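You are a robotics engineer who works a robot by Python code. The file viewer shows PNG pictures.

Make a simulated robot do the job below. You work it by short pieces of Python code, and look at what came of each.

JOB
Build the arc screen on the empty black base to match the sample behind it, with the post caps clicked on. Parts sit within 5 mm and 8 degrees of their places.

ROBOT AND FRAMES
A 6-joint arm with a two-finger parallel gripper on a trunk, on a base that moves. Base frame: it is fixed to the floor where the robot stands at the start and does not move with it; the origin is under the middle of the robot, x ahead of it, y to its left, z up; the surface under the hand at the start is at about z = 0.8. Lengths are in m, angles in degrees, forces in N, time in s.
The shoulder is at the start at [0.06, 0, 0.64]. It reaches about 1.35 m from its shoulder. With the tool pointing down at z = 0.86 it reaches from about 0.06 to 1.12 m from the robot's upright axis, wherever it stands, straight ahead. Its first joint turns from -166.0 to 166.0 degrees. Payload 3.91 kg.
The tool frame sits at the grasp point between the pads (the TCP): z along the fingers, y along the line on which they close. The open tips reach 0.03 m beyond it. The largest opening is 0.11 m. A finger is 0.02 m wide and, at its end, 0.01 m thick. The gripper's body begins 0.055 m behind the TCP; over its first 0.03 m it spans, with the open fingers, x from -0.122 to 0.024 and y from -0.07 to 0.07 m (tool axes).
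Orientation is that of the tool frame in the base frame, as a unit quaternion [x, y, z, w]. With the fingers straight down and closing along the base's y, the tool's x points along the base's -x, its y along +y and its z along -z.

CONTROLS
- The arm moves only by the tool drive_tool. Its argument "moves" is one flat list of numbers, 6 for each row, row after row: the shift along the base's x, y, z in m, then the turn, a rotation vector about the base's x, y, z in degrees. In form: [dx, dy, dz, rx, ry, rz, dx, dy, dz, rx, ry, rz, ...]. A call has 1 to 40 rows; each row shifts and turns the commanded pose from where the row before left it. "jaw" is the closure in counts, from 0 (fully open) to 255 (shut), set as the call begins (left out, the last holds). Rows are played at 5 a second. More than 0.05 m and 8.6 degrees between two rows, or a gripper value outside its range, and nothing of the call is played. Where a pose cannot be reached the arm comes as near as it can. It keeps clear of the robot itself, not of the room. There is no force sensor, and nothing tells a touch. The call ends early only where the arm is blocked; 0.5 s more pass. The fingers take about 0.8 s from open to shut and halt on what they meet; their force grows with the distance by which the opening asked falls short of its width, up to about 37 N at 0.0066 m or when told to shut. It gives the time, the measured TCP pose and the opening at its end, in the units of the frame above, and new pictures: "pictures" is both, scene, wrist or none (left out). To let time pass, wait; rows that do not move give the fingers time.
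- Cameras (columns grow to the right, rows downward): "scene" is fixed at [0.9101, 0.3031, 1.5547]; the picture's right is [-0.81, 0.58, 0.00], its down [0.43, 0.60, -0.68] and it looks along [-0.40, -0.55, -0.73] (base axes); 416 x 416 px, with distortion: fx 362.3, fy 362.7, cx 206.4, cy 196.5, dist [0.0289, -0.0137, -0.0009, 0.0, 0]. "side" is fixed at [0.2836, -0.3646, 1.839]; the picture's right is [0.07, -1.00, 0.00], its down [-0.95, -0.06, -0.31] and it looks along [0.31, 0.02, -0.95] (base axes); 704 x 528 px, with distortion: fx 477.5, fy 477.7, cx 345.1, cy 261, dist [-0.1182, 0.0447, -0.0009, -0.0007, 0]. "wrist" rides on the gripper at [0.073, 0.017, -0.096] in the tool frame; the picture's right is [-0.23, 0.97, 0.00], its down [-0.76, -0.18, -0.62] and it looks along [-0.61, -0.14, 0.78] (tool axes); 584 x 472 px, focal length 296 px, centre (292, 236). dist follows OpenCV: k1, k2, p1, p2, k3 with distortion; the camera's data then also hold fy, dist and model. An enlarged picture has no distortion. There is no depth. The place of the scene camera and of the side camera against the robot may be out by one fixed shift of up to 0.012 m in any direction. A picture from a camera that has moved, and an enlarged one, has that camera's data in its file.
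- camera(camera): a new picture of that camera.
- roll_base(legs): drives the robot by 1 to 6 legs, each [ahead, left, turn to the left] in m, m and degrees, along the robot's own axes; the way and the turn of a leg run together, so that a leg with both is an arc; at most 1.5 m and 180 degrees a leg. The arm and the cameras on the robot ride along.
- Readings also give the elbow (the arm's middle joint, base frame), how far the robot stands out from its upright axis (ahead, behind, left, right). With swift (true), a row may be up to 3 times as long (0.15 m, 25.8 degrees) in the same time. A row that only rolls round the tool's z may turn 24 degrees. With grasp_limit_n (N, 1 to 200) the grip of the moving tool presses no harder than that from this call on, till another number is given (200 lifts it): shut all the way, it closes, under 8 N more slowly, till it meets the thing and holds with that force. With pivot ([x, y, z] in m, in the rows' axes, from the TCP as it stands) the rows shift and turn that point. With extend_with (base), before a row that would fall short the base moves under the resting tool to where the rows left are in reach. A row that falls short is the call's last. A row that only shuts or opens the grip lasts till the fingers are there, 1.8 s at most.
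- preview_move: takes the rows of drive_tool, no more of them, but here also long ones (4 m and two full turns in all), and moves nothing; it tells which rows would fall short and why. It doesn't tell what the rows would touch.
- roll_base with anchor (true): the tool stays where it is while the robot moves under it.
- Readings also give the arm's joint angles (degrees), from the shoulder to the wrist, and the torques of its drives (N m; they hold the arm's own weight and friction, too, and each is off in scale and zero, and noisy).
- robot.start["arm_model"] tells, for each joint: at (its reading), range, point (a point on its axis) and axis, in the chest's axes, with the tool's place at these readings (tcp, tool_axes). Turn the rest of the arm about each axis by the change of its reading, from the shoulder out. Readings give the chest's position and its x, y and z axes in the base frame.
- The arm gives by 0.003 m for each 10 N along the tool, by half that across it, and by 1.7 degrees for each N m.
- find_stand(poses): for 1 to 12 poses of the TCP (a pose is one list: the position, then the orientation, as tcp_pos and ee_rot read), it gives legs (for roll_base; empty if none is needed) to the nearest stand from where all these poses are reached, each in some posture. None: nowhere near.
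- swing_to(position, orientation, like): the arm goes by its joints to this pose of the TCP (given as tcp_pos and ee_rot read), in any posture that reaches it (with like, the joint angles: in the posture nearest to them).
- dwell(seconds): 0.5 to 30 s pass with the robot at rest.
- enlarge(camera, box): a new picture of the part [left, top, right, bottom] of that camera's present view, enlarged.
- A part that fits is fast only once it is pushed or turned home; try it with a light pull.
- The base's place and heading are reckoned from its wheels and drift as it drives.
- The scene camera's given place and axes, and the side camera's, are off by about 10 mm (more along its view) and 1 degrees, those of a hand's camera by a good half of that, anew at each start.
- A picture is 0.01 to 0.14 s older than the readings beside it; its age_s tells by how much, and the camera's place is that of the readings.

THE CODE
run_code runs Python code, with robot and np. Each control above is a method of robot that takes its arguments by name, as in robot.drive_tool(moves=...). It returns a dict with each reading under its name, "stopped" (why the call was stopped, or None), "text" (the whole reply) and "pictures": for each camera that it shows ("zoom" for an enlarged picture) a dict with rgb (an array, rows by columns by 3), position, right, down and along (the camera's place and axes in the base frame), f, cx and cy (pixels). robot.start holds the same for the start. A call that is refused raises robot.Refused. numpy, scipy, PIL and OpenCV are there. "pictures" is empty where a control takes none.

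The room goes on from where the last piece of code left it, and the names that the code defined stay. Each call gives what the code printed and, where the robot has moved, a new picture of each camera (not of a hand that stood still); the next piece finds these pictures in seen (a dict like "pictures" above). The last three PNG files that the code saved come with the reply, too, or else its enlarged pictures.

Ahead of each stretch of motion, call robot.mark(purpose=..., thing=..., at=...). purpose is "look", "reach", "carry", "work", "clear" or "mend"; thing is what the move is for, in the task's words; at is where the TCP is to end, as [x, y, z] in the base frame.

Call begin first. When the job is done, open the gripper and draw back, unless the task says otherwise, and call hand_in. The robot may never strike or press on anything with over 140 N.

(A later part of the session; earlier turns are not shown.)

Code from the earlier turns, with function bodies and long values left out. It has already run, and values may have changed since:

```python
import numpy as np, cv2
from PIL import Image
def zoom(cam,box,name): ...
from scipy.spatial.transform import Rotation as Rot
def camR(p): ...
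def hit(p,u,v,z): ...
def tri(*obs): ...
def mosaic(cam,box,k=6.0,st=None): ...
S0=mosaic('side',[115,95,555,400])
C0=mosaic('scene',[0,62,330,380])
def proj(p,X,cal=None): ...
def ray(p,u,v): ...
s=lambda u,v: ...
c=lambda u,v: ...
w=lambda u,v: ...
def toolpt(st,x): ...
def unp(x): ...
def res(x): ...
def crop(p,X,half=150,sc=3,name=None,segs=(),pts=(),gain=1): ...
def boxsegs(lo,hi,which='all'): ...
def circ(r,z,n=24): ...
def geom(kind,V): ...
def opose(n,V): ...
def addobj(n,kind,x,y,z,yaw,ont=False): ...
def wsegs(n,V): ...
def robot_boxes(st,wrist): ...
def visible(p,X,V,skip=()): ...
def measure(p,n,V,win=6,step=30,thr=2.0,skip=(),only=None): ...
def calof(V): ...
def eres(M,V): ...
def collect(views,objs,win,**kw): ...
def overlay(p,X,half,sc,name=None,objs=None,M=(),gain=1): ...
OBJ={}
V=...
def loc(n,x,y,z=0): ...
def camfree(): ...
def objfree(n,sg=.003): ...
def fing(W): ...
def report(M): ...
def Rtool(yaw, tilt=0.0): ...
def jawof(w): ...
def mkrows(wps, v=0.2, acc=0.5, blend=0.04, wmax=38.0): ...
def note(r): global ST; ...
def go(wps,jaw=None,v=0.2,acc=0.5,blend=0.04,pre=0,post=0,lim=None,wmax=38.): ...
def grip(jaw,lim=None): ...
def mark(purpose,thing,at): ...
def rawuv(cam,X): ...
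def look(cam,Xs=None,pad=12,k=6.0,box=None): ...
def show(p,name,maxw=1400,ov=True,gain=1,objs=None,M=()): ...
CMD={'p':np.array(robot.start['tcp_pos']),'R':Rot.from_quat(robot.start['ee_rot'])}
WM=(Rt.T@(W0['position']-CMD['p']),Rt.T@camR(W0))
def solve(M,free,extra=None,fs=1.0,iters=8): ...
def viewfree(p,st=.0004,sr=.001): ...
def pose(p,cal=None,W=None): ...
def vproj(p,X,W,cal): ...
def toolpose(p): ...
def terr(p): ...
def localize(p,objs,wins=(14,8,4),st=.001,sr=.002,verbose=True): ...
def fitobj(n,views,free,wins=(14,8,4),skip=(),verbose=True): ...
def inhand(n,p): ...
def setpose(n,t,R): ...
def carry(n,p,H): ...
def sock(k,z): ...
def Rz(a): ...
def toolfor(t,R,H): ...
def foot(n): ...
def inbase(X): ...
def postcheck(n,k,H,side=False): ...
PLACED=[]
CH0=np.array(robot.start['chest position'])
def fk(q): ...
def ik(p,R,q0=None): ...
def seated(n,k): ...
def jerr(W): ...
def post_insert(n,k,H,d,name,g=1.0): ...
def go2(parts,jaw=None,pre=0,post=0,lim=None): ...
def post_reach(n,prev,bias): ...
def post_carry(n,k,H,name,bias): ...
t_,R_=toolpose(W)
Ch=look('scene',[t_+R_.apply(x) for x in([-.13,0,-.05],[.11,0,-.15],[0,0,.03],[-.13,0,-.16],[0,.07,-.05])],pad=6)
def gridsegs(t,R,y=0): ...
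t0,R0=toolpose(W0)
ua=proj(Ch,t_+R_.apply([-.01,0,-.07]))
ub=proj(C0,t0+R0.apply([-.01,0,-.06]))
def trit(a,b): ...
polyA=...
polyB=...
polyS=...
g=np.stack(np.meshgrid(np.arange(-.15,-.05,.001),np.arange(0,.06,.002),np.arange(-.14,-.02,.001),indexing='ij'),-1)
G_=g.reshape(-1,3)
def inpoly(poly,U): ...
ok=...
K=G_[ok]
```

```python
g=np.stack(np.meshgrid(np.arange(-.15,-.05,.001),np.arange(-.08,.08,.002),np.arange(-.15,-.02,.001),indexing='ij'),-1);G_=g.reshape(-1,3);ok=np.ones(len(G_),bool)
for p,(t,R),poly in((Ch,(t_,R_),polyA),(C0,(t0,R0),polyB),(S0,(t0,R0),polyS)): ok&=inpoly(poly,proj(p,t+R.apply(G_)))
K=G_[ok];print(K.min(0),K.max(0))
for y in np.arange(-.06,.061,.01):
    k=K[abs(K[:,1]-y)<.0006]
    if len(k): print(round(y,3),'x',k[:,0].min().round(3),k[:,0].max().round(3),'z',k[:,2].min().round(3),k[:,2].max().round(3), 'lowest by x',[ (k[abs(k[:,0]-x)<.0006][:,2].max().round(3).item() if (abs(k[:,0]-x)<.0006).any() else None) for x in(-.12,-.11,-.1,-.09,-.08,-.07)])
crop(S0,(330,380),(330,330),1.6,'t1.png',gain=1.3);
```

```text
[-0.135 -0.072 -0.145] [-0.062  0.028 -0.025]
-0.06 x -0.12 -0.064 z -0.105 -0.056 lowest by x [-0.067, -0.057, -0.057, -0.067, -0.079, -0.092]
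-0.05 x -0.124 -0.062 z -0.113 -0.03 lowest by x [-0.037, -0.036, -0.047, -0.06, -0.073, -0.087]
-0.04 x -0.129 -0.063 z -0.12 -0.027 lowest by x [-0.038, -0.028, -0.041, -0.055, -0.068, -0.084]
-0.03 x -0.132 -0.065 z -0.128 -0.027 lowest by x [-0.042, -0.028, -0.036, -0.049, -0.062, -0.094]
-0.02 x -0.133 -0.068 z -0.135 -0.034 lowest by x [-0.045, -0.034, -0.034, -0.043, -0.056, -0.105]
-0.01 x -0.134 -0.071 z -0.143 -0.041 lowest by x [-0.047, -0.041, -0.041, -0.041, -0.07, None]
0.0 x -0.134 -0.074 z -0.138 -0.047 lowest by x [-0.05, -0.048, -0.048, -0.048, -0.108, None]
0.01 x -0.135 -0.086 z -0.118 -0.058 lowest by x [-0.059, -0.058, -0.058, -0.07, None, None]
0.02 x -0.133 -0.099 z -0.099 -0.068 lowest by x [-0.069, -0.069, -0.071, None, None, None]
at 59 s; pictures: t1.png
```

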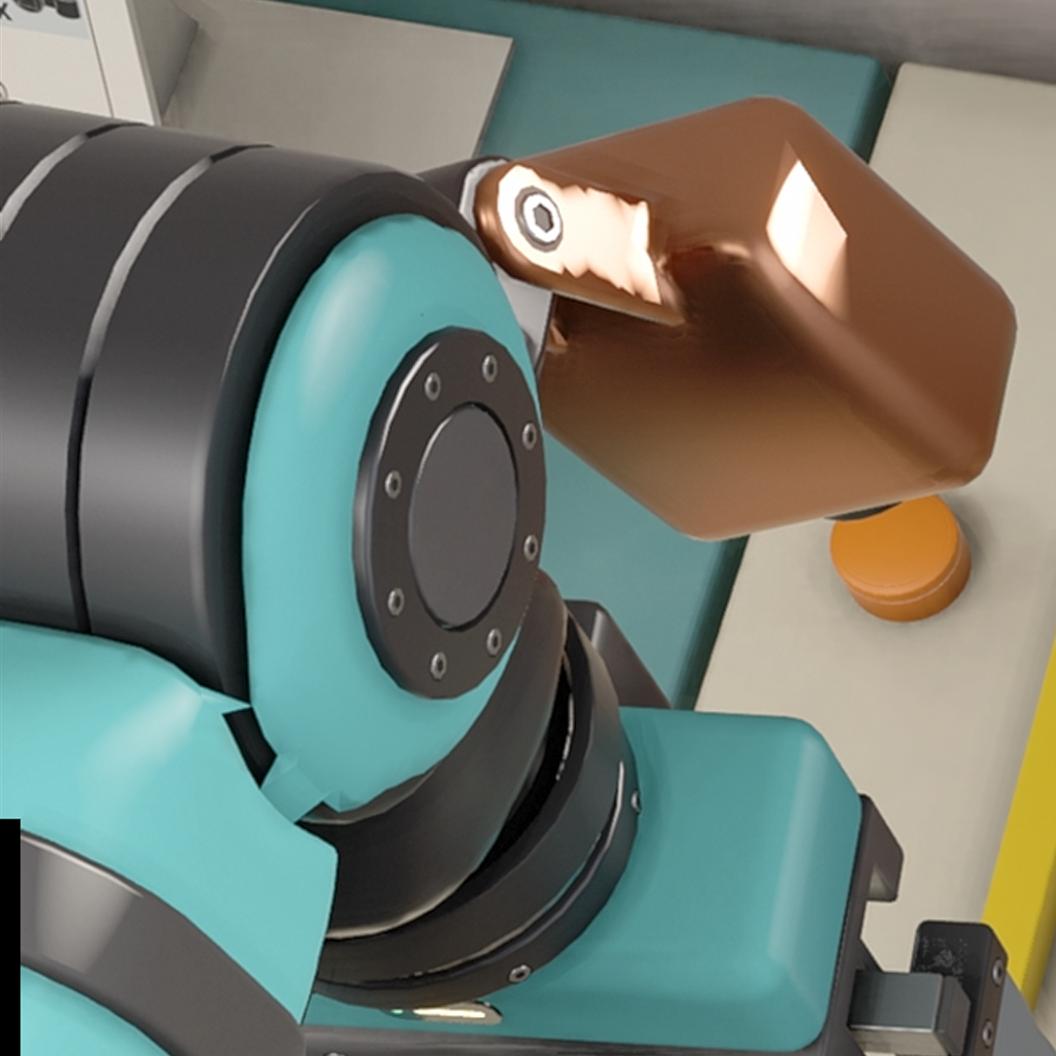

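```python
for n,a,b in(('-y top outer',(22,378),(785,88)),('-y top inner',(178,318),(755,252)),('-y bottom outer',(-3,582),(1022,312)),('+y bottom inner',(340,778),(700,545))):
    X_,e=tri((C0,*(ub+np.array(a)/1.45-[480,380])),(S0,b[0]/1.6,b[1]/1.6+50));print(n,R0.inv().apply(X_-t0),e)
for n,a in(('top outer',(238,672)),('top inner',(372,615)),('bottom inner',(340,778)),('bottom outer',(178,848))):
    o,dd=ray(C0,*(ub+np.array(a)/1.45-[480,380]));o=R0.inv().apply(o-t0);dd=R0.inv().apply(dd);print(n,[o+dd*(y-o[1])/dd[1] for y in(.02,.03)])
o,dd=ray(S0,985/1.6,485/1.6+50);o=R0.inv().apply(o-t0);dd=R0.inv().apply(dd);print('-y bottom inner',[o+dd*(y-o[1])/dd[1] for y in(-.06,-.065)])
```

```text
-y top outer [-0.1204 -0.0404 -0.121 ] [0.0003, 0.0003]
-y top inner [-0.0909 -0.0404 -0.1205] [0.0004, 0.0004]
-y bottom outer [-0.1197 -0.063  -0.0639] [0.0001, 0.0001]
+y bottom inner [-0.0854 -0.0063 -0.04  ] [0.0004, 0.0004]
top outer [array([-0.1187,  0.02  , -0.0994]), array([-0.1244,  0.03  , -0.1091])]
top inner [array([-0.0934,  0.02  , -0.0986]), array([-0.0998,  0.03  , -0.1083])]
bottom inner [array([-0.1011,  0.02  , -0.0676]), array([-0.1073,  0.03  , -0.0783])]
bottom outer [array([-0.1326,  0.02  , -0.0692]), array([-0.1378,  0.03  , -0.0798])]
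-y bottom inner [array([-0.0892, -0.06  , -0.0591]), array([-0.081, -0.065, -0.073])]
at 59 s; pictures: none, as the robot has not moved
```

```python
for p,(t,R),uv in((C0,(t0,R0),ub+np.array((115,720))/1.45-[480,380]),(Ch,(t_,R_),ua+np.array((85,715))/2.3-[300,240])):
    o,dd=ray(p,*uv);o=R.inv().apply(o-t);dd=R.inv().apply(dd);print(o+dd*(-.104-o[0])/dd[0])
def boxpts(lo,hi,st=.004):
    ax=[np.linspace(a,b,max(2,int(np.ceil((b-a)/st))+1)) for a,b in zip(lo,hi)];g=np.stack(np.meshgrid(*ax,indexing='ij'),-1);m=np.ones(g.shape[:3],bool);m[1:-1,1:-1,1:-1]=False;return g[m]
Rc=Rot.from_euler('x',22,degrees=True);cc=np.array([-.104,-.023,-.0805])
def cyl(r,z0,z1,n=24):
    a=np.linspace(0,2*np.pi,n,endpoint=False);return np.array([[rr*np.cos(t),rr*np.sin(t),z] for t in a for z in np.linspace(z0,z1,max(2,int((z1-z0)/.005))) for rr in(r,r/2)])
def handpts(op):
    o=op/2;Hp={}
    Hp['finger']=np.vstack([boxpts([-.0105,o,.005],[.0105,o+.0105,.03]),boxpts([-.0105,o,-.055],[.0105,o+.016,.005])]);Hp['finger']=np.vstack([Hp['finger'],Hp['finger']*[1,-1,1]])
    Hp['body']=np.vstack([boxpts([-.024,-max(.056,o+.016),-.1],[.024,max(.056,o+.016),-.055]),boxpts([-.046,-.02,-.1],[-.02,.02,-.06])])
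    Hp['copper']=np.vstack([cc+Rc.apply(boxpts([-.017,-.031,-.031],[.017,.031,.031])),cc+Rc.apply(cyl(.017,.031,.056)+[0,-.008,0]),boxpts([-.097,-.022,-.137],[-.03,.02,-.11])])
    Hp['camera']=np.vstack([boxpts([.06,.002,-.13],[.095,.037,-.092]),boxpts([.03,0,-.128],[.065,.025,-.106])])
    Hp['wrist']=np.vstack([cyl(.042,-.15,-.095),cyl(.085,-.27,-.15,40)])
    return Hp
Hp=handpts(.0236)
for p,(t,R),nm,half,sc in((Ch,(t_,R_),'t1.png',(300,240),2.0),(C0,(t0,R0),'t2.png',(480,380),1.25)):
    crop(p,t+R.apply([-.01,0,-.07]),half,sc,nm,pts=list(t+R.apply(np.vstack([Hp['copper'],Hp['camera']])[::2])),gain=1.4)
```

```text
[-0.104  -0.0547 -0.029 ]
[-0.104  -0.0752 -0.0251]
at 59 s; pictures: t1.png, t2.png
```

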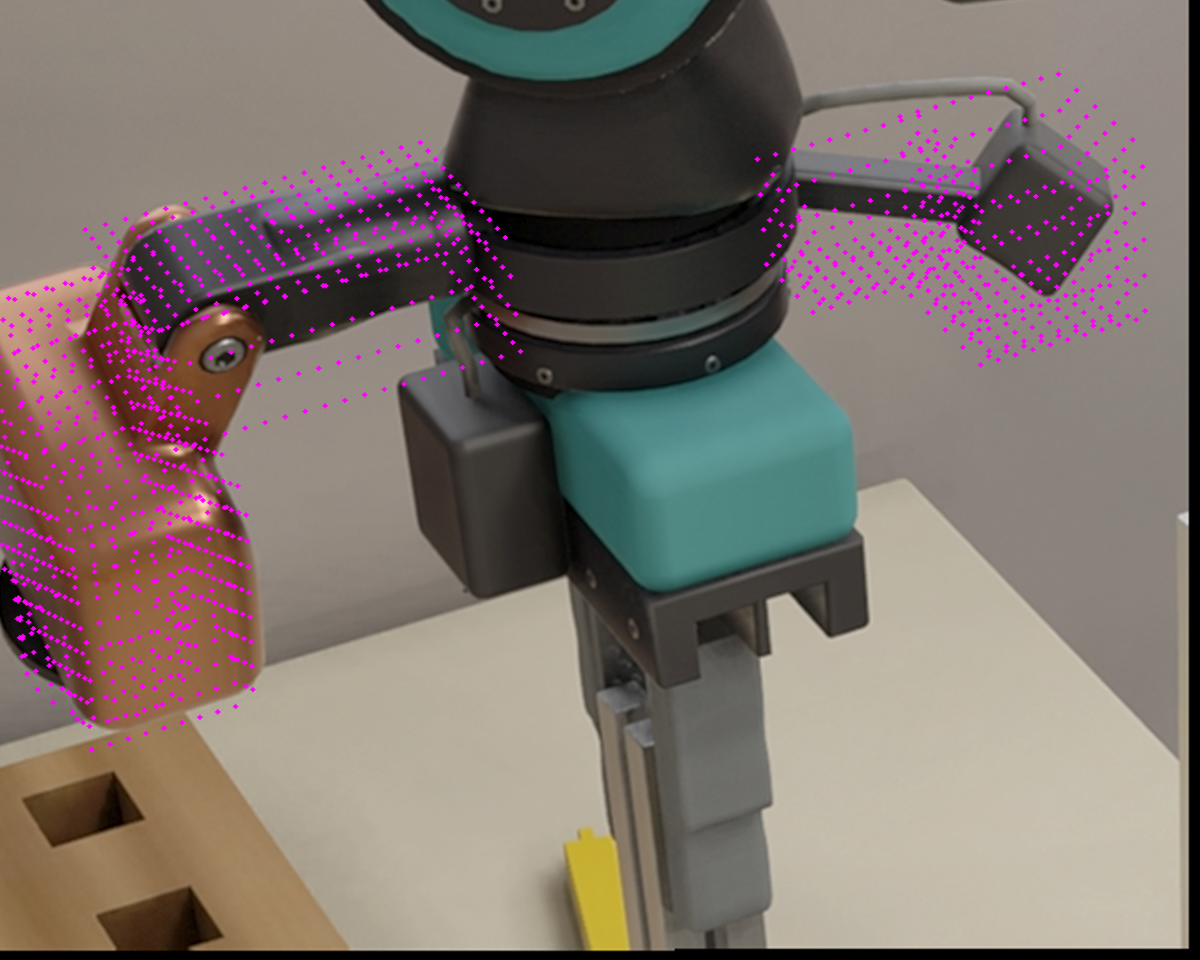

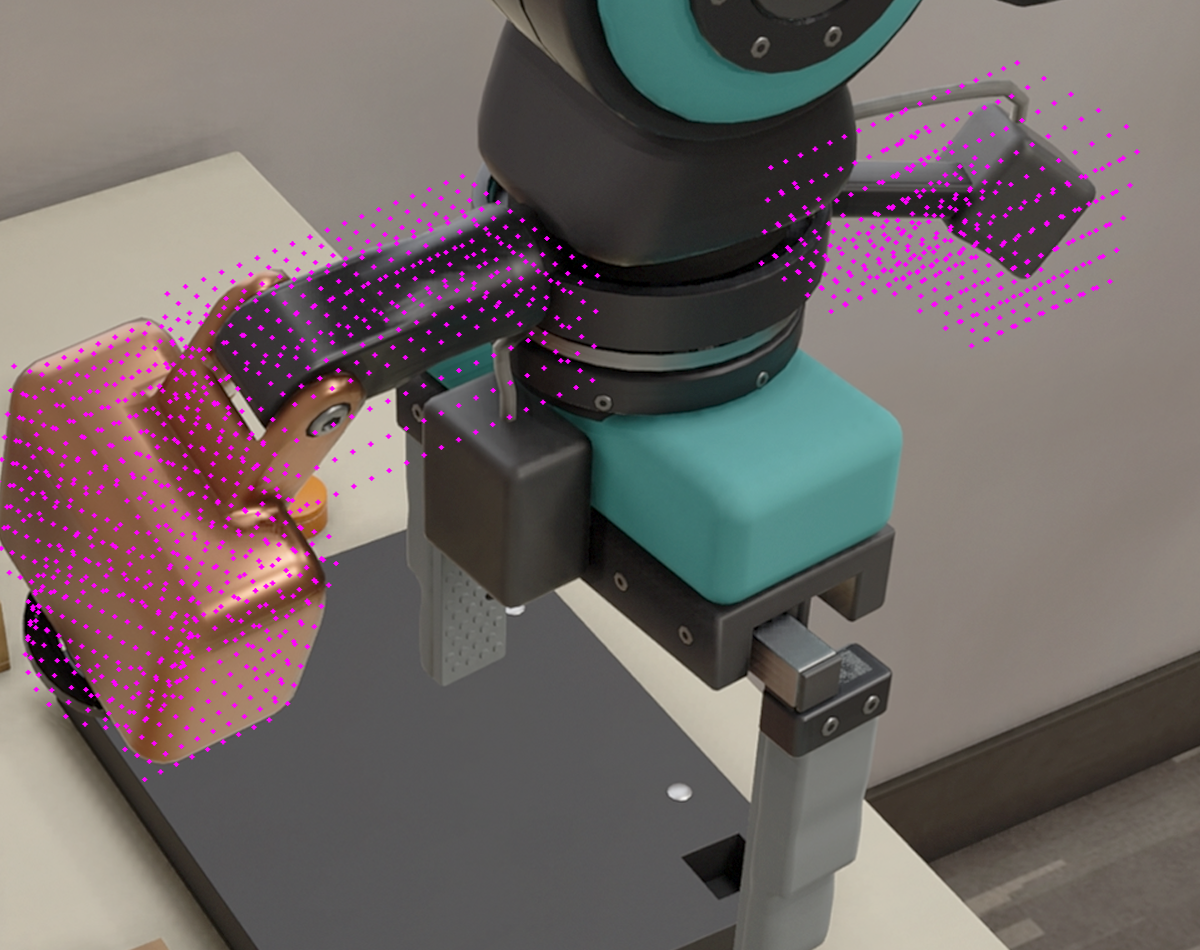

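```python
src4=r'''
BIAS=np.zeros(3)
def boxdist(P,t,R,lo,hi):
    Q=(P-t)@R;lo=np.array(lo);hi=np.array(hi);q=abs(Q-(lo+hi)/2)-(hi-lo)/2
    return np.linalg.norm(np.maximum(q,0),axis=1)+np.minimum(q.max(1),0)
def planrows(parts):
    sv=dict(CMD);allr=[]
    for wps,kw in parts:
        rows,p,R=mkrows(wps,**kw);allr.append(rows);CMD['p']=p;CMD['R']=R
    CMD.update(sv);return np.vstack(allr)
def clear(parts,op,held=None,skip=(),thr=.02,sub=3):
    rows=planrows(parts);p=CMD['p']+BIAS;R=CMD['R'];Hp=handpts(op);out={}
    if held:
        n,H=held;Hp['held']=H[0]+H[1].apply(np.vstack([boxpts(lo,hi) for lo,hi in geom(OBJ[n],V)[0]]));skip=list(skip)+[n]
    obs=[(n,*opose(n,V),lo,hi) for n in OBJ if n not in skip for lo,hi in geom(OBJ[n],V)[0]]
    q=None
    for i,row in enumerate(rows):
        for s_ in range(sub):
            p=p+row[:3]/sub;R=Rot.from_rotvec(row[3:]/sub,degrees=True)*R;Rm=R.as_matrix()
            Pw={k:v@Rm.T+p for k,v in Hp.items()}
            if s_==sub-1:
                q=ik(p,R,q);w=p-Rm[:,2]*.205;a=np.radians(q[1]-1.8);hd=np.radians(-q[0]);e=CH0+.595*np.array([np.sin(a)*np.cos(hd),np.sin(a)*np.sin(hd),np.cos(a)])
                Pw['arm']=e+np.linspace(0,1,60)[:,None]*(w-e)
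            for k,P in Pw.items():
                lo_,hi_=P.min(0),P.max(0);rad=.06 if k=='arm' else 0
                dz=P[:,2].min()-V['zt']-rad
                if dz<out.get((k,'table'),(thr,))[0]: out[(k,'table')]=(dz,i)
                for n,t,Ro,lo,hi in obs:
                    c_=t+Ro@(np.array(lo)+hi)/2;h=abs(Ro)@(np.array(hi)-lo)/2+thr+rad
                    if (c_+h<lo_).any() or (c_-h>hi_).any(): continue
                    dd=boxdist(P,t,Ro,lo,hi).min()-rad
                    if dd<out.get((k,n),(thr,))[0]: out[(k,n)]=(dd,i)
    print('rows',len(rows),'end q',q.round(0),'close:',{'%s-%s'%k:(round(float(v[0]*1e3),1),v[1]) for k,v in sorted(out.items(),key=lambda x:x[1][0])})
    return out
def yawof(n): return np.degrees(V[n+'.rz'])
def grasp_pose(n,yaw,off,z):
    R=Rtool(yaw);t,_=opose(n,V)
    # the part's centre is to lie at tool x=+off and in the fingers' mid-plane
    g=t-R.apply([off,YM,0]);g[2]=z;return g,R
YM=-.001
'''
open('cl.py','w').write(src4);exec(src4)
BIAS=np.array([-.002,.0003,.0015])
g,R=grasp_pose('g1',yawof('g1'),.007,.8642+.015);g=g-BIAS
parts=[([(np.r_[CMD['p'][:2],1.075],None,.03),(np.r_[g[:2],1.075],R,.04),(g+[0,0,.035],R)],dict(v=.2,acc=.4))]
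clear(parts,.03);clear(parts+[([(g,R)],dict(v=.05,acc=.2))],.02);
```

```text
rows 21 end q [  18.    1.  105.   -0.   73. -101.] close: {'finger-p4': (2.6, 0), 'body-p1': (9.8, 19)}
rows 26 end q [  18.    2.  108.   -0.   70. -101.] close: {'finger-p4': (-2.4, 0), 'finger-g1': (7.0, 25), 'body-p1': (9.8, 19)}
at 59 s; pictures: none, as the robot has not moved
```

```python
mark('clear','fourth post',CMD['p']+[0,0,.07]);grip(jawof(.036))
mark('reach','short grey panel',g)
go2([([(np.r_[CMD['p'][:2],1.075],None,.03),(np.r_[g[:2],1.075],R,.04),(g,R)],dict(v=.2,acc=.35))],post=2)
W=look('wrist',box=[60,20,520,300],k=4);localize(W,['prack','g2','gL','y1','yL','k2','base'],wins=(16,8));M=localize(W,['prack','g1','g2','gL','y1','yL','k2','base'],wins=(8,4));print(terr(W),inhand('g1',W)[0]);show(W,'t1.png',1300,M=M);
```

```text
t 59.7 tcp [0.5298, -0.4233, 0.9773] err mm [-1.8 -0.8  1.2] deg [0.21 0.05 0.07] open 0.0358 stop None tq [-0.38, -24.53, -1.45, -17.69, 0.17, -0.37, -0.21]
t 64.7 tcp [0.6266, -0.1892, 0.881] err mm [-3.3 -0.9  3.3] deg [ 0.32 -0.02 -0.01] open 0.0358 stop None tq [0.57, -22.03, -1.13, -18.94, 0.24, 0.06, -0.22]
w21 n 47 med 0.26 d [ 0.02 -0.01  0.08 -0.9   0.51 -0.37] sd [0.1  0.07 0.07 0.11 0.1  0.11]
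w21 n 73 med 0.26 d [ 0.01  0.03  0.05 -0.86  0.55 -0.34] sd [0.07 0.04 0.03 0.04 0.06 0.08]
(array([-0.0045, -0.0001,  0.0018]), array([ 0.2059, -0.1368, -0.0322])) [ 0.0064 -0.0034  0.0153]
at 65 s; pictures: scene, wrist, side, t1.png
```

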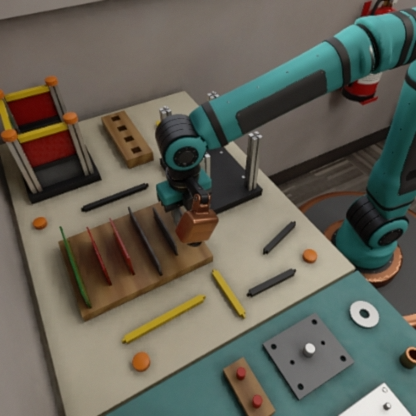

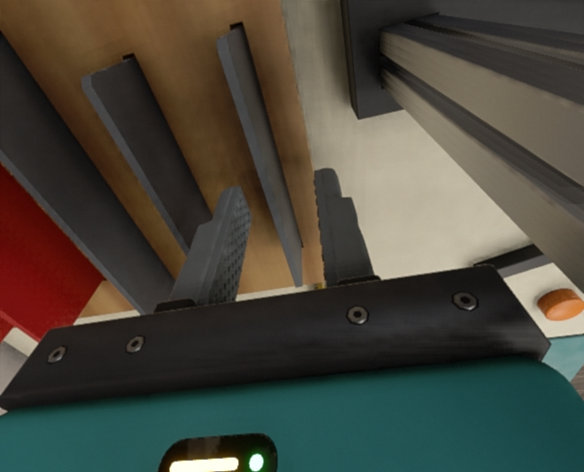

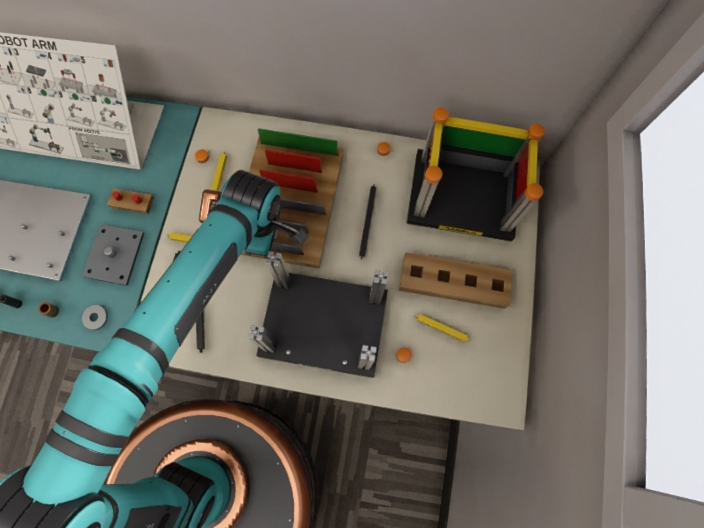

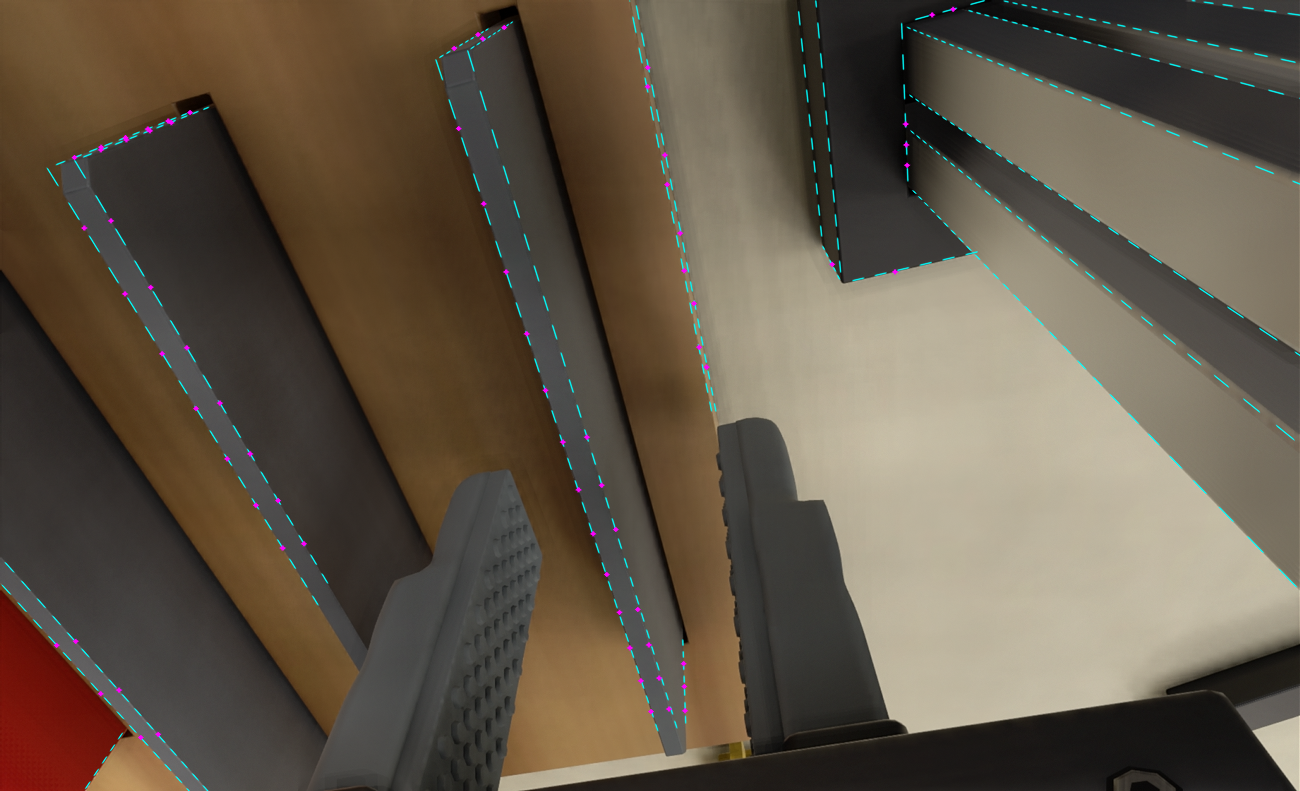

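```python
WM=(WM[0]+[0,.001,0],WM[1]);YM=0.
def centre_grip(n,W,name,thr=.0008,lim=None,dz=0.):
    global BIAS
    H=inhand(n,W);t,R=toolpose(W);BIAS=t-CMD['p'];h=H[0].copy()
    if abs(h[1])>thr or dz:
        tp=CMD['p']+R.apply([0,h[1],0])*[1,1,0]+[0,0,dz];mark('reach',name,tp+BIAS);go([(tp,None)],v=.03,acc=.1)
        h[2]+=dz
    h[1]=0;grip(255,lim)
    rel=(Rtool(0)*H[1]);a=rel.as_rotvec()[2];k=np.round(a/np.pi)*np.pi
    ry=(rel*Rz(k).inv()).as_rotvec()[1]
    return h,Rtool(0).inv()*Rot.from_rotvec([0,ry,0])*Rz(k)
H=centre_grip('g1',W,'short grey panel');print(H[0],(Rtool(0)*H[1]).as_rotvec(degrees=True),BIAS)
SIDE={'L':('p2','p1'),'R':('p3','p4'),'B':('p4','p1')}
def slotframe(sd_):
    a,b=[opose(n,V)[0] for n in SIDE[sd_]];u=b-a;return (a+b)/2,np.arctan2(u[1],u[0])
def place_pose(sd_,H,ztop,flip=False):
    c_,a=slotframe(sd_);Ro=Rz(a+(np.pi if flip else 0))*Rz(np.round((Rtool(0)*H[1]).as_rotvec()[2]/np.pi)*np.pi)
    tp,tR=toolfor(np.r_[c_[:2],ztop],Ro,H);return tp-BIAS,tR
tp,tR=place_pose('L',H,.9935+.06+.003)
zc=tp[2]+.022
parts=[([(np.r_[CMD['p'][:2],zc],None,.02),(np.r_[tp[:2],zc],tR,.012),(tp+[0,0,.008],tR)],dict(v=.2,acc=.4)),([(tp,tR)],dict(v=.015,acc=.06))]
clear(parts,.004,held=('g1',H));
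```

```text
t 65.5 tcp [0.6301, -0.1886, 0.8791] err mm [-2.2 -0.   1.4] deg [ 0.32 -0.02 -0.01] open 0.0358 stop None tq [0.18, -23.73, -0.66, -18.59, 0.17, 0.05, -0.11]
t 66.0 tcp [0.6294, -0.1868, 0.88] err mm [-2.9  1.8  2.3] deg [ 0.32 -0.02 -0.01] open 0.0029 stop None tq [0.44, -22.88, -0.84, -16.84, 0.21, -0.2, -0.21]
[0.0064 0.     0.0153] [0.     0.2206 0.    ] [-0.0035 -0.0002  0.0018]
rows 24 end q [ 27. -11. 101.   0.  90. -20.] close: {'held-prack': (-11.9, 0), 'held-p2': (2.1, 20), 'held-p1': (2.1, 20), 'held-table': (6.3, 0), 'body-p1': (9.7, 0)}
at 66 s; pictures: scene, wrist, side
```

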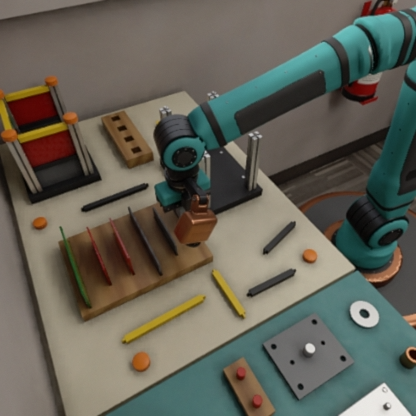

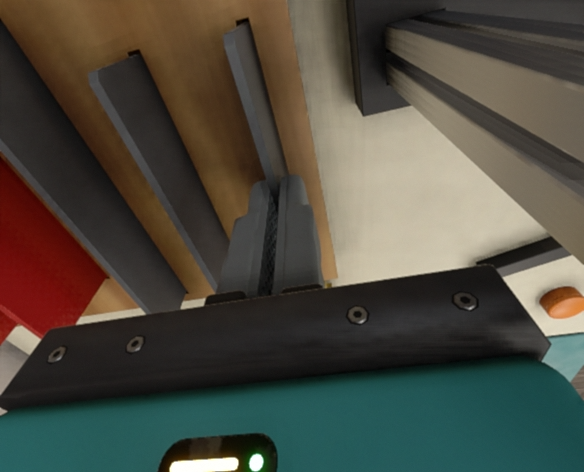

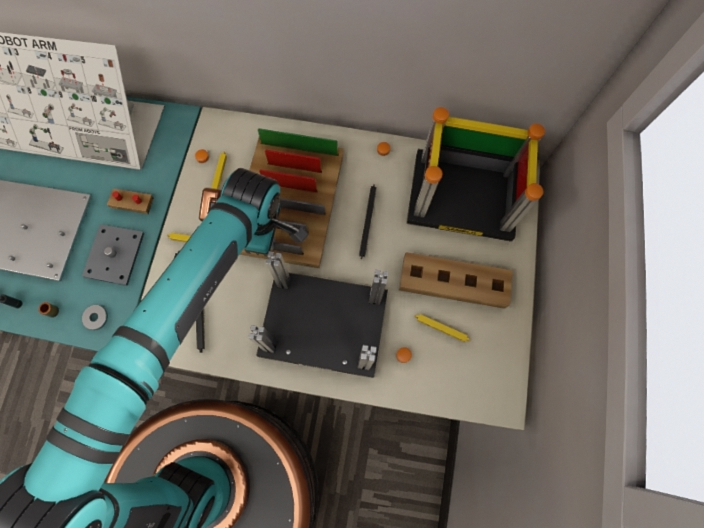

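```python
W=look('wrist',box=[100,0,440,300],k=4);localize(W,['prack','g2','gL','base'],wins=(16,8,4))
Sp=look('side',[opose(n,V)[0] for n in('p1','p2','p3','p4')]+[sock('NL',.82),sock('FL',.82)],pad=10)
Cp=look('scene',[opose(n,V)[0] for n in('p1','p2','p3','p4')]+[sock('NL',.82),sock('FL',.82)],pad=10)
for n,k in(('p1','FL'),('p2','NL'),('p3','NR'),('p4','FR')):
    fitobj(n,[Sp,Cp],dict(x=.0007,y=.0007,z=.0005,rx=.003,ry=.003,rz=.02),wins=(6,4));print('   top off',((opose(n,V)[0]-sock(k,.9935))*1e3).round(2))
M=fitobj('g1',[W],dict(x=.002,y=.002,z=.0005,rx=.01,ry=.003,rz=.01),wins=(10,5));H2=inhand('g1',W);print(H2[0],(Rtool(0)*H2[1]).as_rotvec(degrees=True),terr(W))
show(Sp,'t1.png',1100,gain=1.3);show(Cp,'t2.png',1100,gain=1.3);
```

```text
w22 n 50 med 0.16 d [ 0.04 -0.04 -0.02 -1.24  0.52  1.12] sd [0.09 0.07 0.03 0.08 0.08 0.08]
p1 [ 0.5515 -0.2244  0.9935] [ 0.03  0.03 -7.01] side:37/0.24
  sd {'x': 0.21, 'y': 0.13, 'z': 0.48, 'rx': 0.11, 'ry': 0.15, 'rz': 0.5}
   top off [-0.21 -0.25 -0.04]
p2 [ 0.413  -0.2084  0.9936] [-0.03 -0.04 -6.64] side:34/0.53 scene:30/0.23
  sd {'x': 0.12, 'y': 0.14, 'z': 0.49, 'rx': 0.14, 'ry': 0.11, 'rz': 0.33}
   top off [0.18 0.04 0.05]
p3 [ 0.3903 -0.4071  0.9935] [ 0.03 -0.   -6.37] side:19/0.25
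  sd {'x': 0.13, 'y': 0.1, 'z': 0.5, 'rx': 0.16, 'ry': 0.17, 'rz': 0.49}
   top off [-0.01 -0.18  0.01]
p4 [ 0.529  -0.4227  0.9935] [ 0.    0.01 -5.93] side:36/0.57
  sd {'x': 0.18, 'y': 0.11, 'z': 0.49, 'rx': 0.09, 'ry': 0.17, 'rz': 0.4}
   top off [-0.16 -0.03 -0.  ]
g1 [ 0.6284 -0.1951  0.8641] [-0.04 -0.   83.21] w22:12/0.25
  sd {'x': 0.14, 'y': 0.09, 'z': 0.49, 'rx': 0.55, 'ry': 0.16, 'rz': 0.14}
[0.0072 0.0001 0.0162] [0.0259 0.2209 0.0528] (array([-0.0029,  0.0005,  0.0027]), array([ 0.214 , -0.0907, -0.0398]))
at 66 s; pictures: t1.png, t2.png
```

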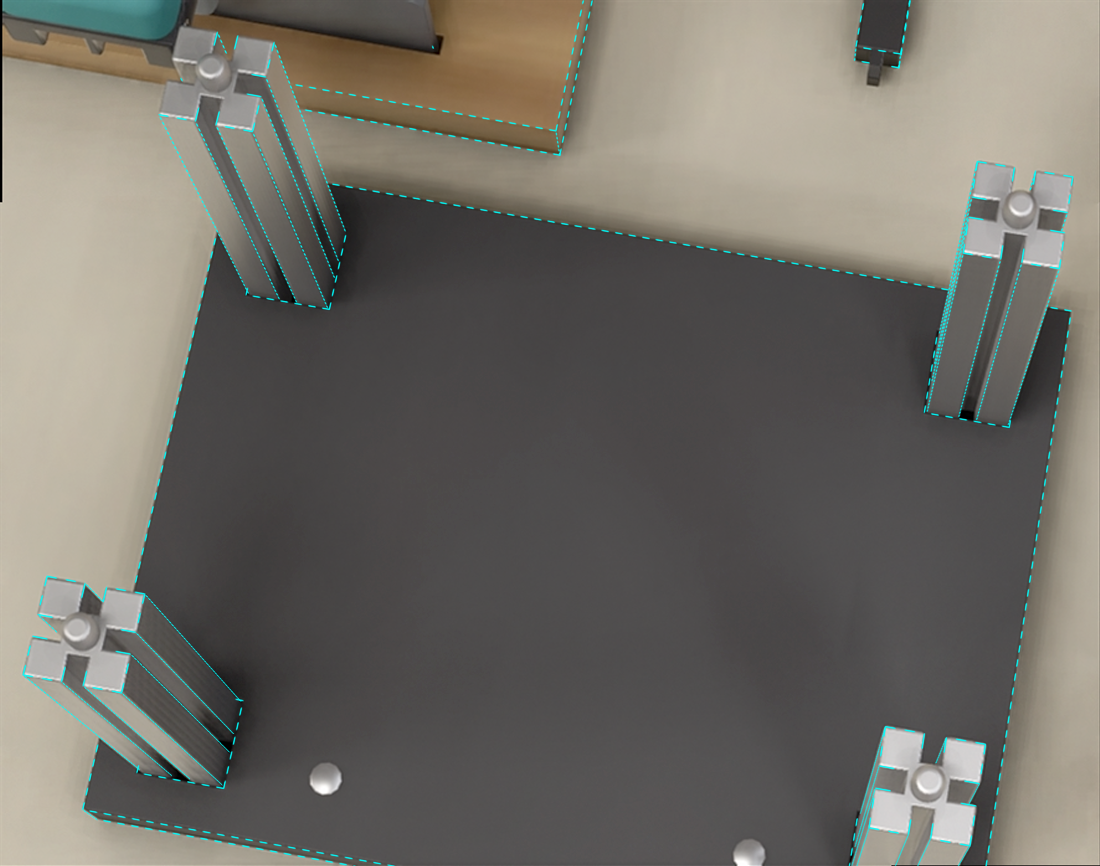

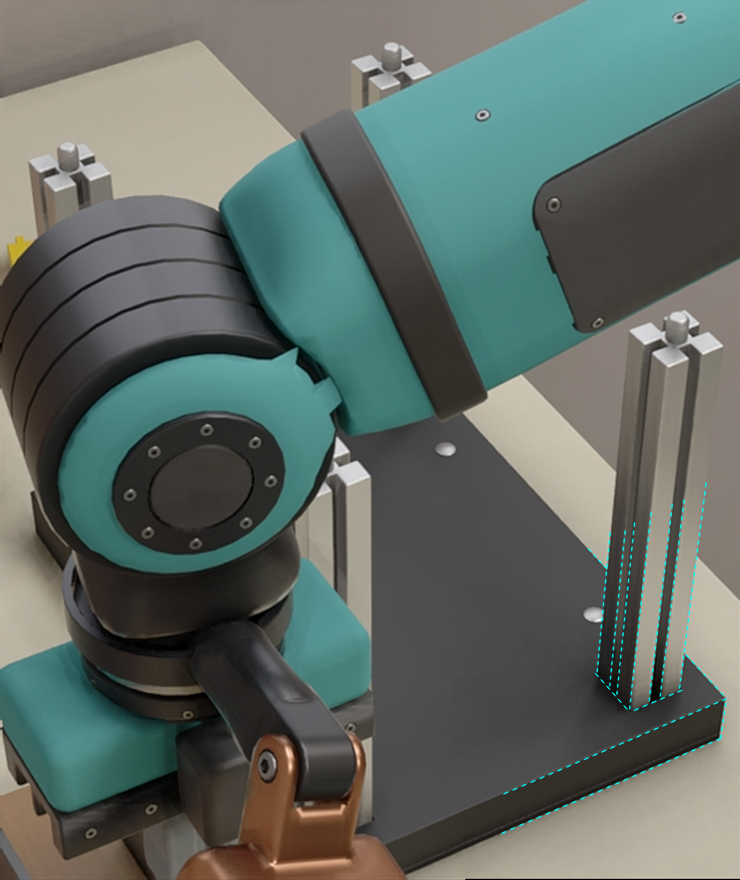

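```python
def pheight(n): return V['panH'+OBJ[n][4]] if OBJ[n][:3]=='pan' else 0.
def halflen(n): return V['panL'+OBJ[n][3]]/2 if OBJ[n][:3]=='pan' else V['railL'+OBJ[n][4]]/2+V['tl']
def slot_err(n,sd_):
    # offsets of the part's two lower ends from the slots: along, across, up (mm)
    c_,a=slotframe(sd_);Rm=Rz(a).as_matrix();out=[]
    ends=[loc(n,s_*halflen(n),0,-pheight(n)) for s_ in(-1,1)];ends.sort(key=lambda e:(e-c_)@Rm[:,0])
    E=np.array([(e-np.r_[c_[:2],.9935])@Rm for e in ends])
    return dict(along=E[:,0].mean(),across=E[:,1].copy(),up=E[:,2].copy(),L=2*halflen(n),Rm=Rm)
def part_check(n,sd_,H,side=False,refit=True,sg=None):
    W=look('wrist',box=[130,0,450,300],k=4);carry(n,W,H)
    ref=['base','prack']+[o for o in PLACED if o!=n]
    localize(W,['base','prack']+list(SIDE[sd_]),wins=(16,9),verbose=False);localize(W,ref,wins=(6,4));carry(n,W,H)
    P_=[opose(o,V)[0] for o in SIDE[sd_]];pts=[q+[0,0,dz] for q in P_ for dz in(-.02,pheight(n)+.02)]
    vs=[W,look('scene',pts,pad=5)]
    if side: vs.append(look('side',pts,pad=5))
    M=fitobj(n,vs,sg or dict(x=.0007,y=.0007,z=.0007,rx=.008,ry=.004,rz=.004),wins=(8,5,3))
    e=slot_err(n,sd_);print('along %.2f'%(e['along']*1e3),'across',(e['across']*1e3).round(2),'up',(e['up']*1e3).round(2),'tool err',terr(W))
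    ims=[overlay(p,q+(sum(P_)/2-q)/np.linalg.norm(sum(P_)/2-q)*.009,h,400/2/h,M=M,gain=1.5) for p,q,h in[(W,P_[0],130),(W,P_[1],130)]+[(v_,q,50) for v_ in vs[1:] for q in P_]]
    Image.fromarray(np.hstack(ims) if len(ims)<5 else np.vstack([np.hstack(ims[0::2]),np.hstack(ims[1::2])])).save('t1.png')
    return W,inhand(n,W),e,vs
def part_carry(n,sd_,H,name,gap=.003,flip=False,via=(),op=.004):
    tp,tR=place_pose(sd_,H,.9935+pheight(n)+gap,flip);zc=tp[2]+.022
    parts=[([(np.r_[CMD['p'][:2],zc],None,.02)]+list(via)+[(np.r_[tp[:2],zc],tR,.012),(tp+[0,0,.008],tR)],dict(v=.2,acc=.4)),([(tp,tR)],dict(v=.015,acc=.06))]
    mark('carry',name,tp+BIAS);go2(parts,post=3)
H=H2;BIAS=terr(W)[0]
part_carry('g1','L',H,'short grey panel to the left posts')
W,H,e,vs=part_check('g1','L',H,side=True);show(W,'t2.png',1000);show(vs[1],'t3.png',1000);
```

```text
t 71.5 tcp [0.4912, -0.2178, 1.0724] err mm [-1.   0.   2.3] deg [ 0.14 -0.25  0.12] open 0.0029 stop None tq [0.13, -12.58, -1.53, -19.11, 0.23, -0.29, -0.21]
w23 n 120 med 0.3 d [0.03 0.07 0.05 0.58 0.26 0.5 ] sd [0.03 0.04 0.02 0.1  0.12 0.29]
g1 [ 0.4836 -0.2174  1.0561] [ 0.1  -0.06 -6.62] w23:26/0.11 scene:28/0.49 side:6/0.71
  sd {'x': 0.08, 'y': 0.08, 'z': 0.16, 'rx': 0.06, 'ry': 0.12, 'rz': 0.08}
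along 1.53 across [-0.7  -0.72] up [2.54 2.67] tool err (array([-0.0017, -0.0004,  0.0028]), array([ 0.0247, -0.1571,  0.0121]))
at 72 s; pictures: scene, wrist, side, t1.png, t2.png, t3.png
```

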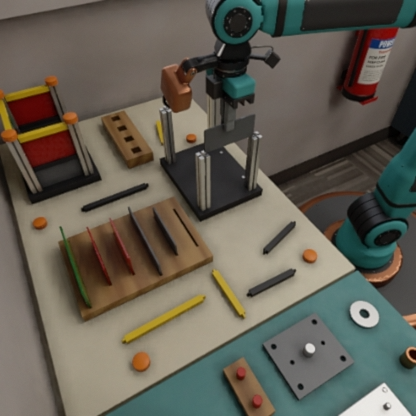

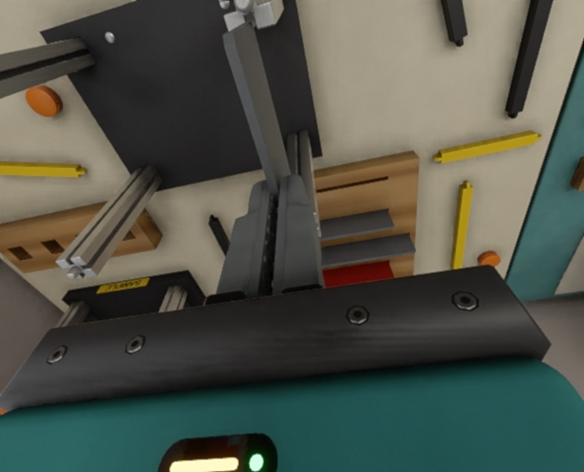

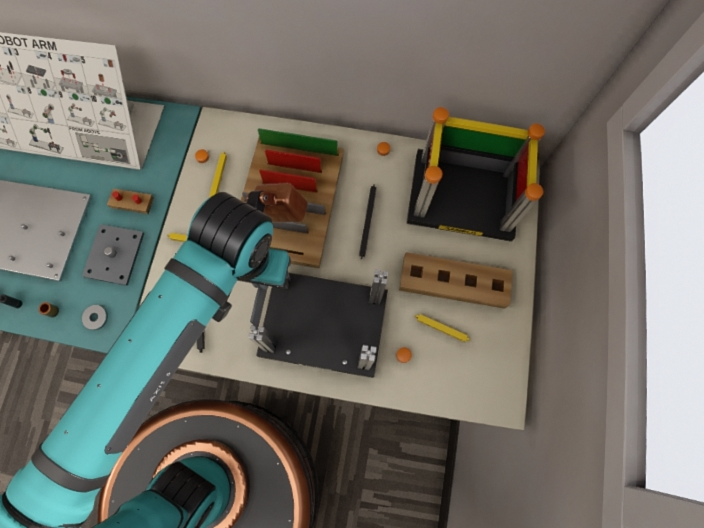

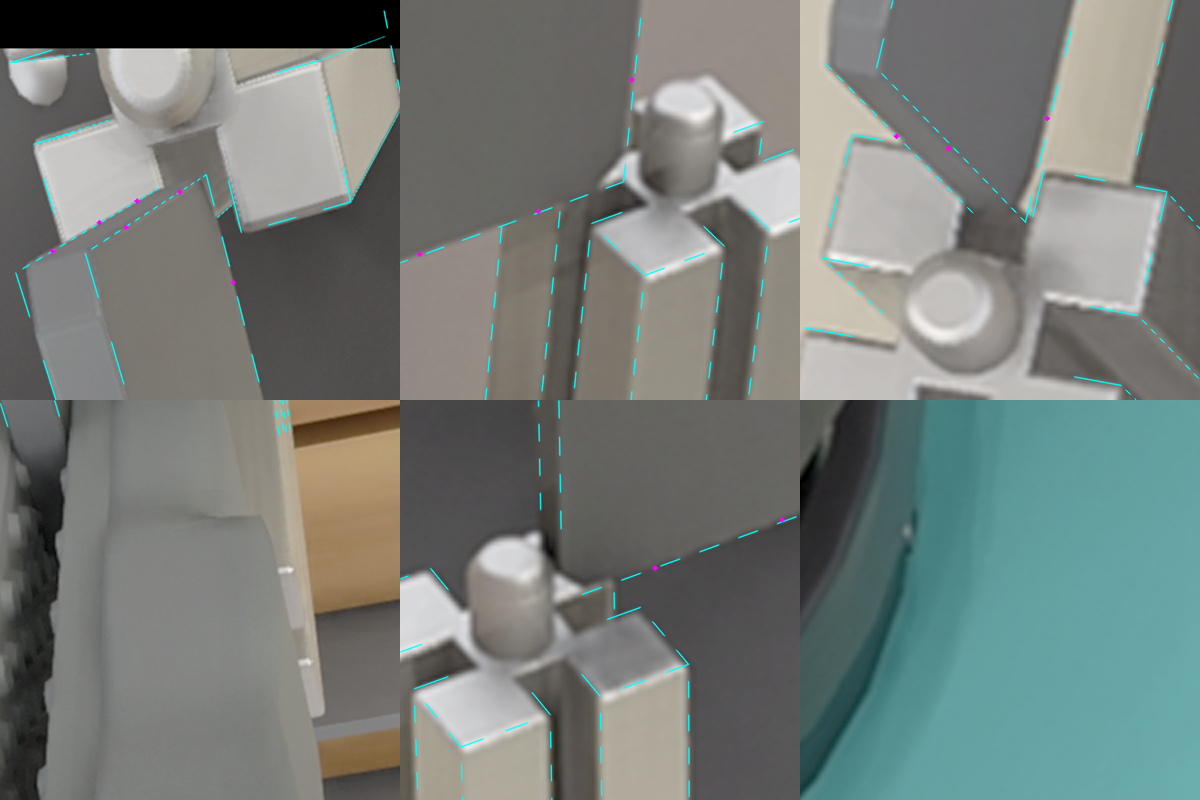

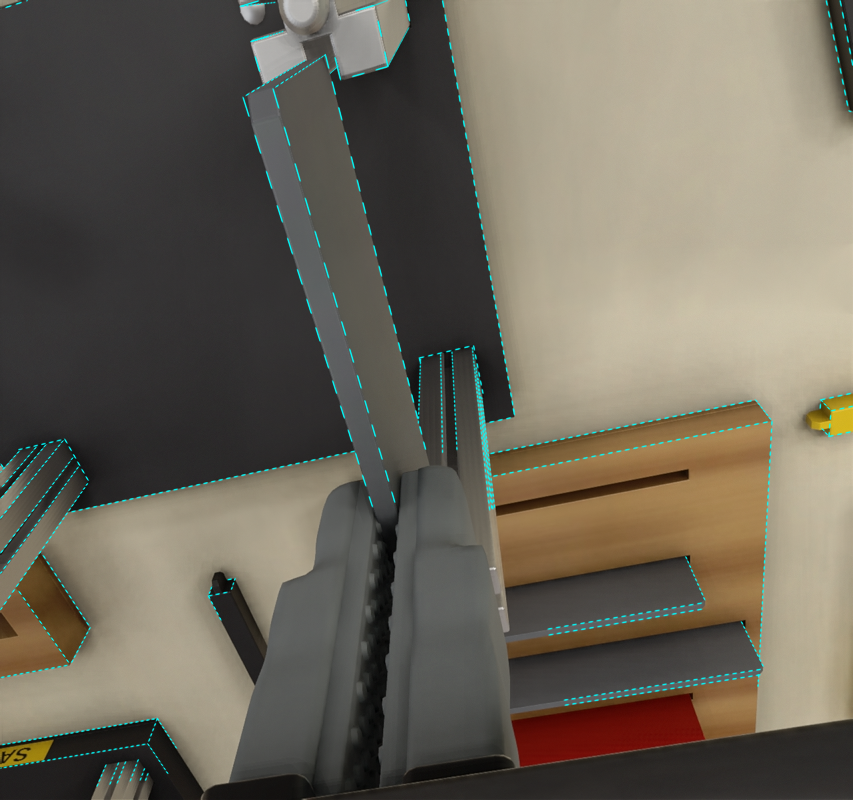

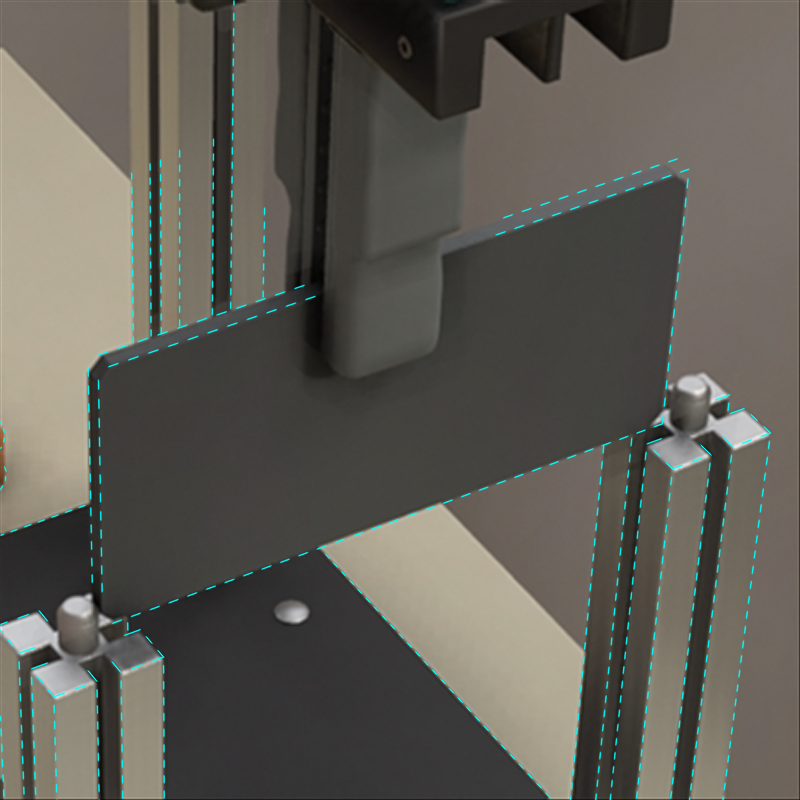

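```python
def part_enter(n,sd_,e,name,depth=.005):
    Rm=e['Rm'];dxy=-(Rm[:,0]*e['along']+Rm[:,1]*e['across'].mean());dyaw=-(e['across'][1]-e['across'][0])/e['L']
    if abs(dyaw*e['L'])<.0003: dyaw=0
    R=Rz(dyaw)*CMD['R'];a=CMD['p']+dxy;b=a-[0,0,e['up'].mean()+depth]
    mark('carry',name,b+BIAS)
    return go([(a,R,.0004),(b,R)],v=.012,acc=.05,post=1)
BIAS=terr(W)[0];Hh=H
part_enter('g1','L',e,'short grey panel into the left slots')
W,H,e,vs=part_check('g1','L',Hh);print(Hh[0],H[0])
```

```text
t 73.2 tcp [0.4881, -0.2164, 1.0663] err mm [-2.6  0.6  3.8] deg [ 0.02 -0.24  0.12] open 0.0029 stop None tq [0.37, -11.77, -0.71, -19.27, 0.17, -0.23, -0.18]
w24 n 110 med 0.35 d [-0.01  0.09 -0.09  0.7  -0.66  0.56] sd [0.03 0.04 0.02 0.09 0.13 0.28]
g1 [ 0.4812 -0.2159  1.0486] [ 0.07 -0.07 -6.64] w24:24/0.20 scene:26/0.51
  sd {'x': 0.07, 'y': 0.09, 'z': 0.17, 'rx': 0.07, 'ry': 0.13, 'rz': 0.09}
along -1.00 across [0.46 0.4 ] up [-4.98 -4.83] tool err (array([-0.0026,  0.0003,  0.003 ]), array([ 0.0114, -0.1729,  0.0094]))
[0.007  0.     0.0167] [ 0.0071 -0.      0.0168]
at 73 s; pictures: scene, wrist, side, t1.png
```

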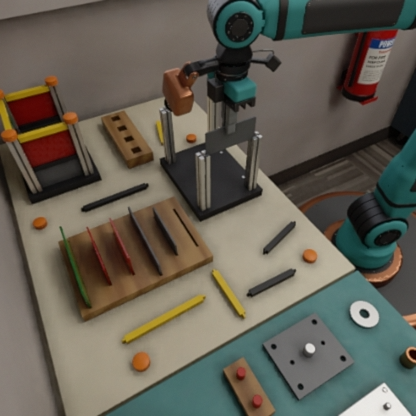

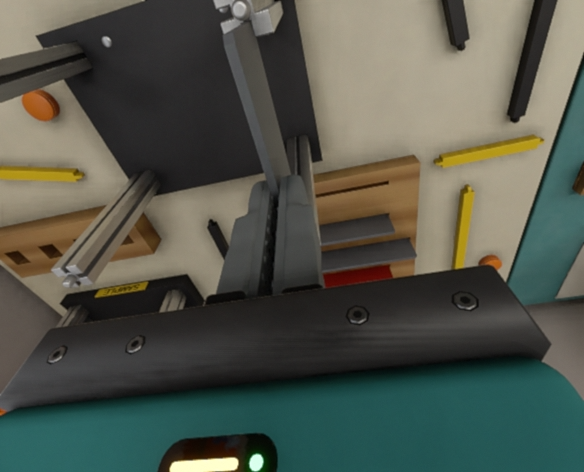

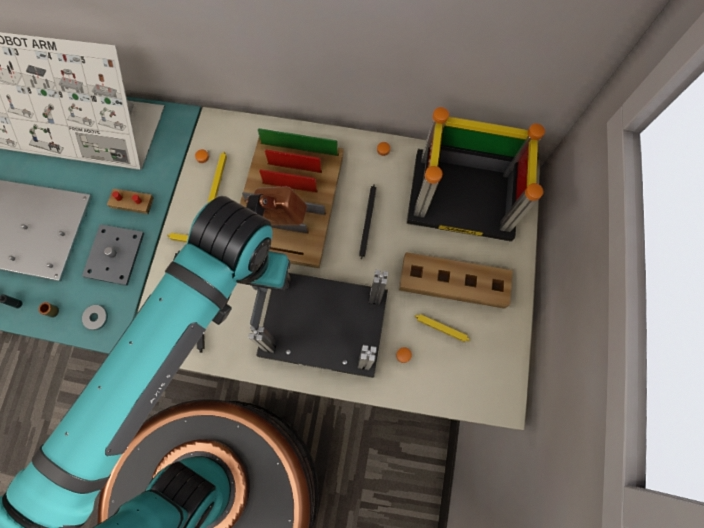

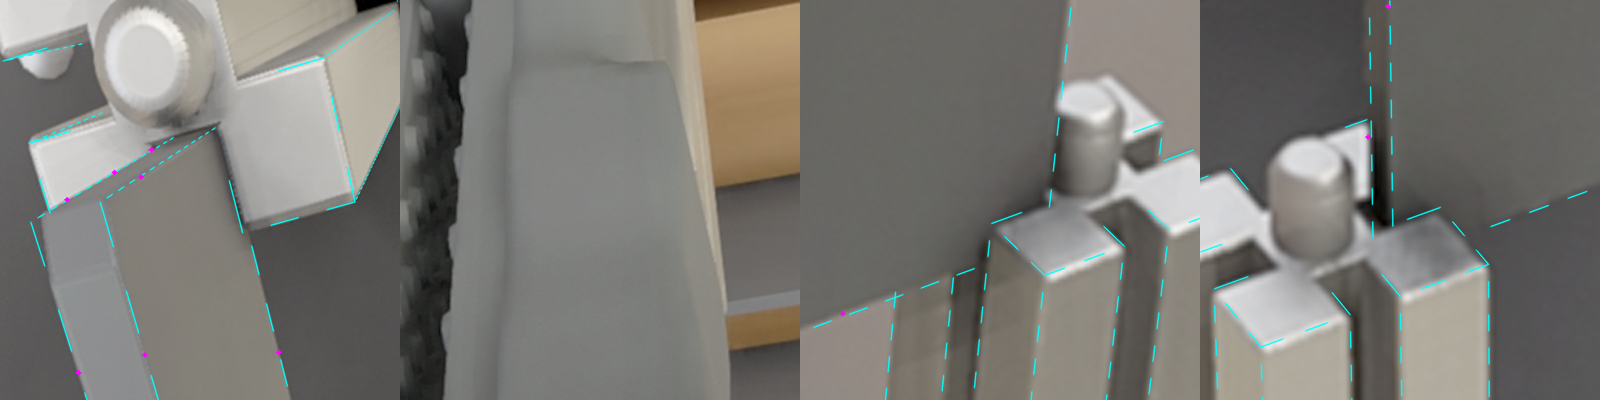

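```python
BIAS=terr(W)[0]
a=CMD['p']-(e['Rm'][:,0]*e['along']+e['Rm'][:,1]*e['across'].mean())*.7
for z in(.975,.945,.92,.905):
    print(z);clear([([(np.r_[a[:2],z-BIAS[2]],None)],dict(v=.1))],.004);
```

```text
0.975
rows 6 end q [ 27. -11. 111.   0.  80. -20.] close: {'body-g1': (-1.8, 4), 'finger-g1': (-0.3, 5), 'camera-g1': (18.2, 5)}
0.945
rows 8 end q [ 27. -11. 114.   0.  76. -20.] close: {'body-g1': (-1.8, 4), 'wrist-g1': (-1.8, 7), 'finger-g1': (-0.3, 7), 'camera-g1': (-0.2, 7), 'copper-g1': (6.5, 7), 'copper-p1': (11.9, 7), 'body-p1': (13.0, 7)}
0.92
rows 9 end q [ 27. -10. 116.   0.  74. -20.] close: {'body-g1': (-1.9, 4), 'camera-g1': (-1.8, 7), 'wrist-g1': (-1.8, 6), 'copper-g1': (-1.3, 8), 'finger-g1': (-0.3, 7), 'body-p1': (5.5, 8), 'camera-p2': (8.1, 8), 'copper-p1': (11.8, 8), 'arm-g1': (16.4, 8)}
0.905
rows 10 end q [ 27. -10. 118.   0.  72. -20.] close: {'body-g1': (-1.9, 4), 'wrist-g1': (-1.8, 6), 'camera-g1': (-1.8, 7), 'camera-p2': (-1.8, 9), 'copper-g1': (-1.4, 9), 'finger-g1': (-0.2, 7), 'arm-g1': (1.4, 9), 'body-p1': (5.5, 9), 'copper-p1': (11.7, 8), 'wrist-p1': (12.1, 9)}
at 73 s; pictures: none, as the robot has not moved
```

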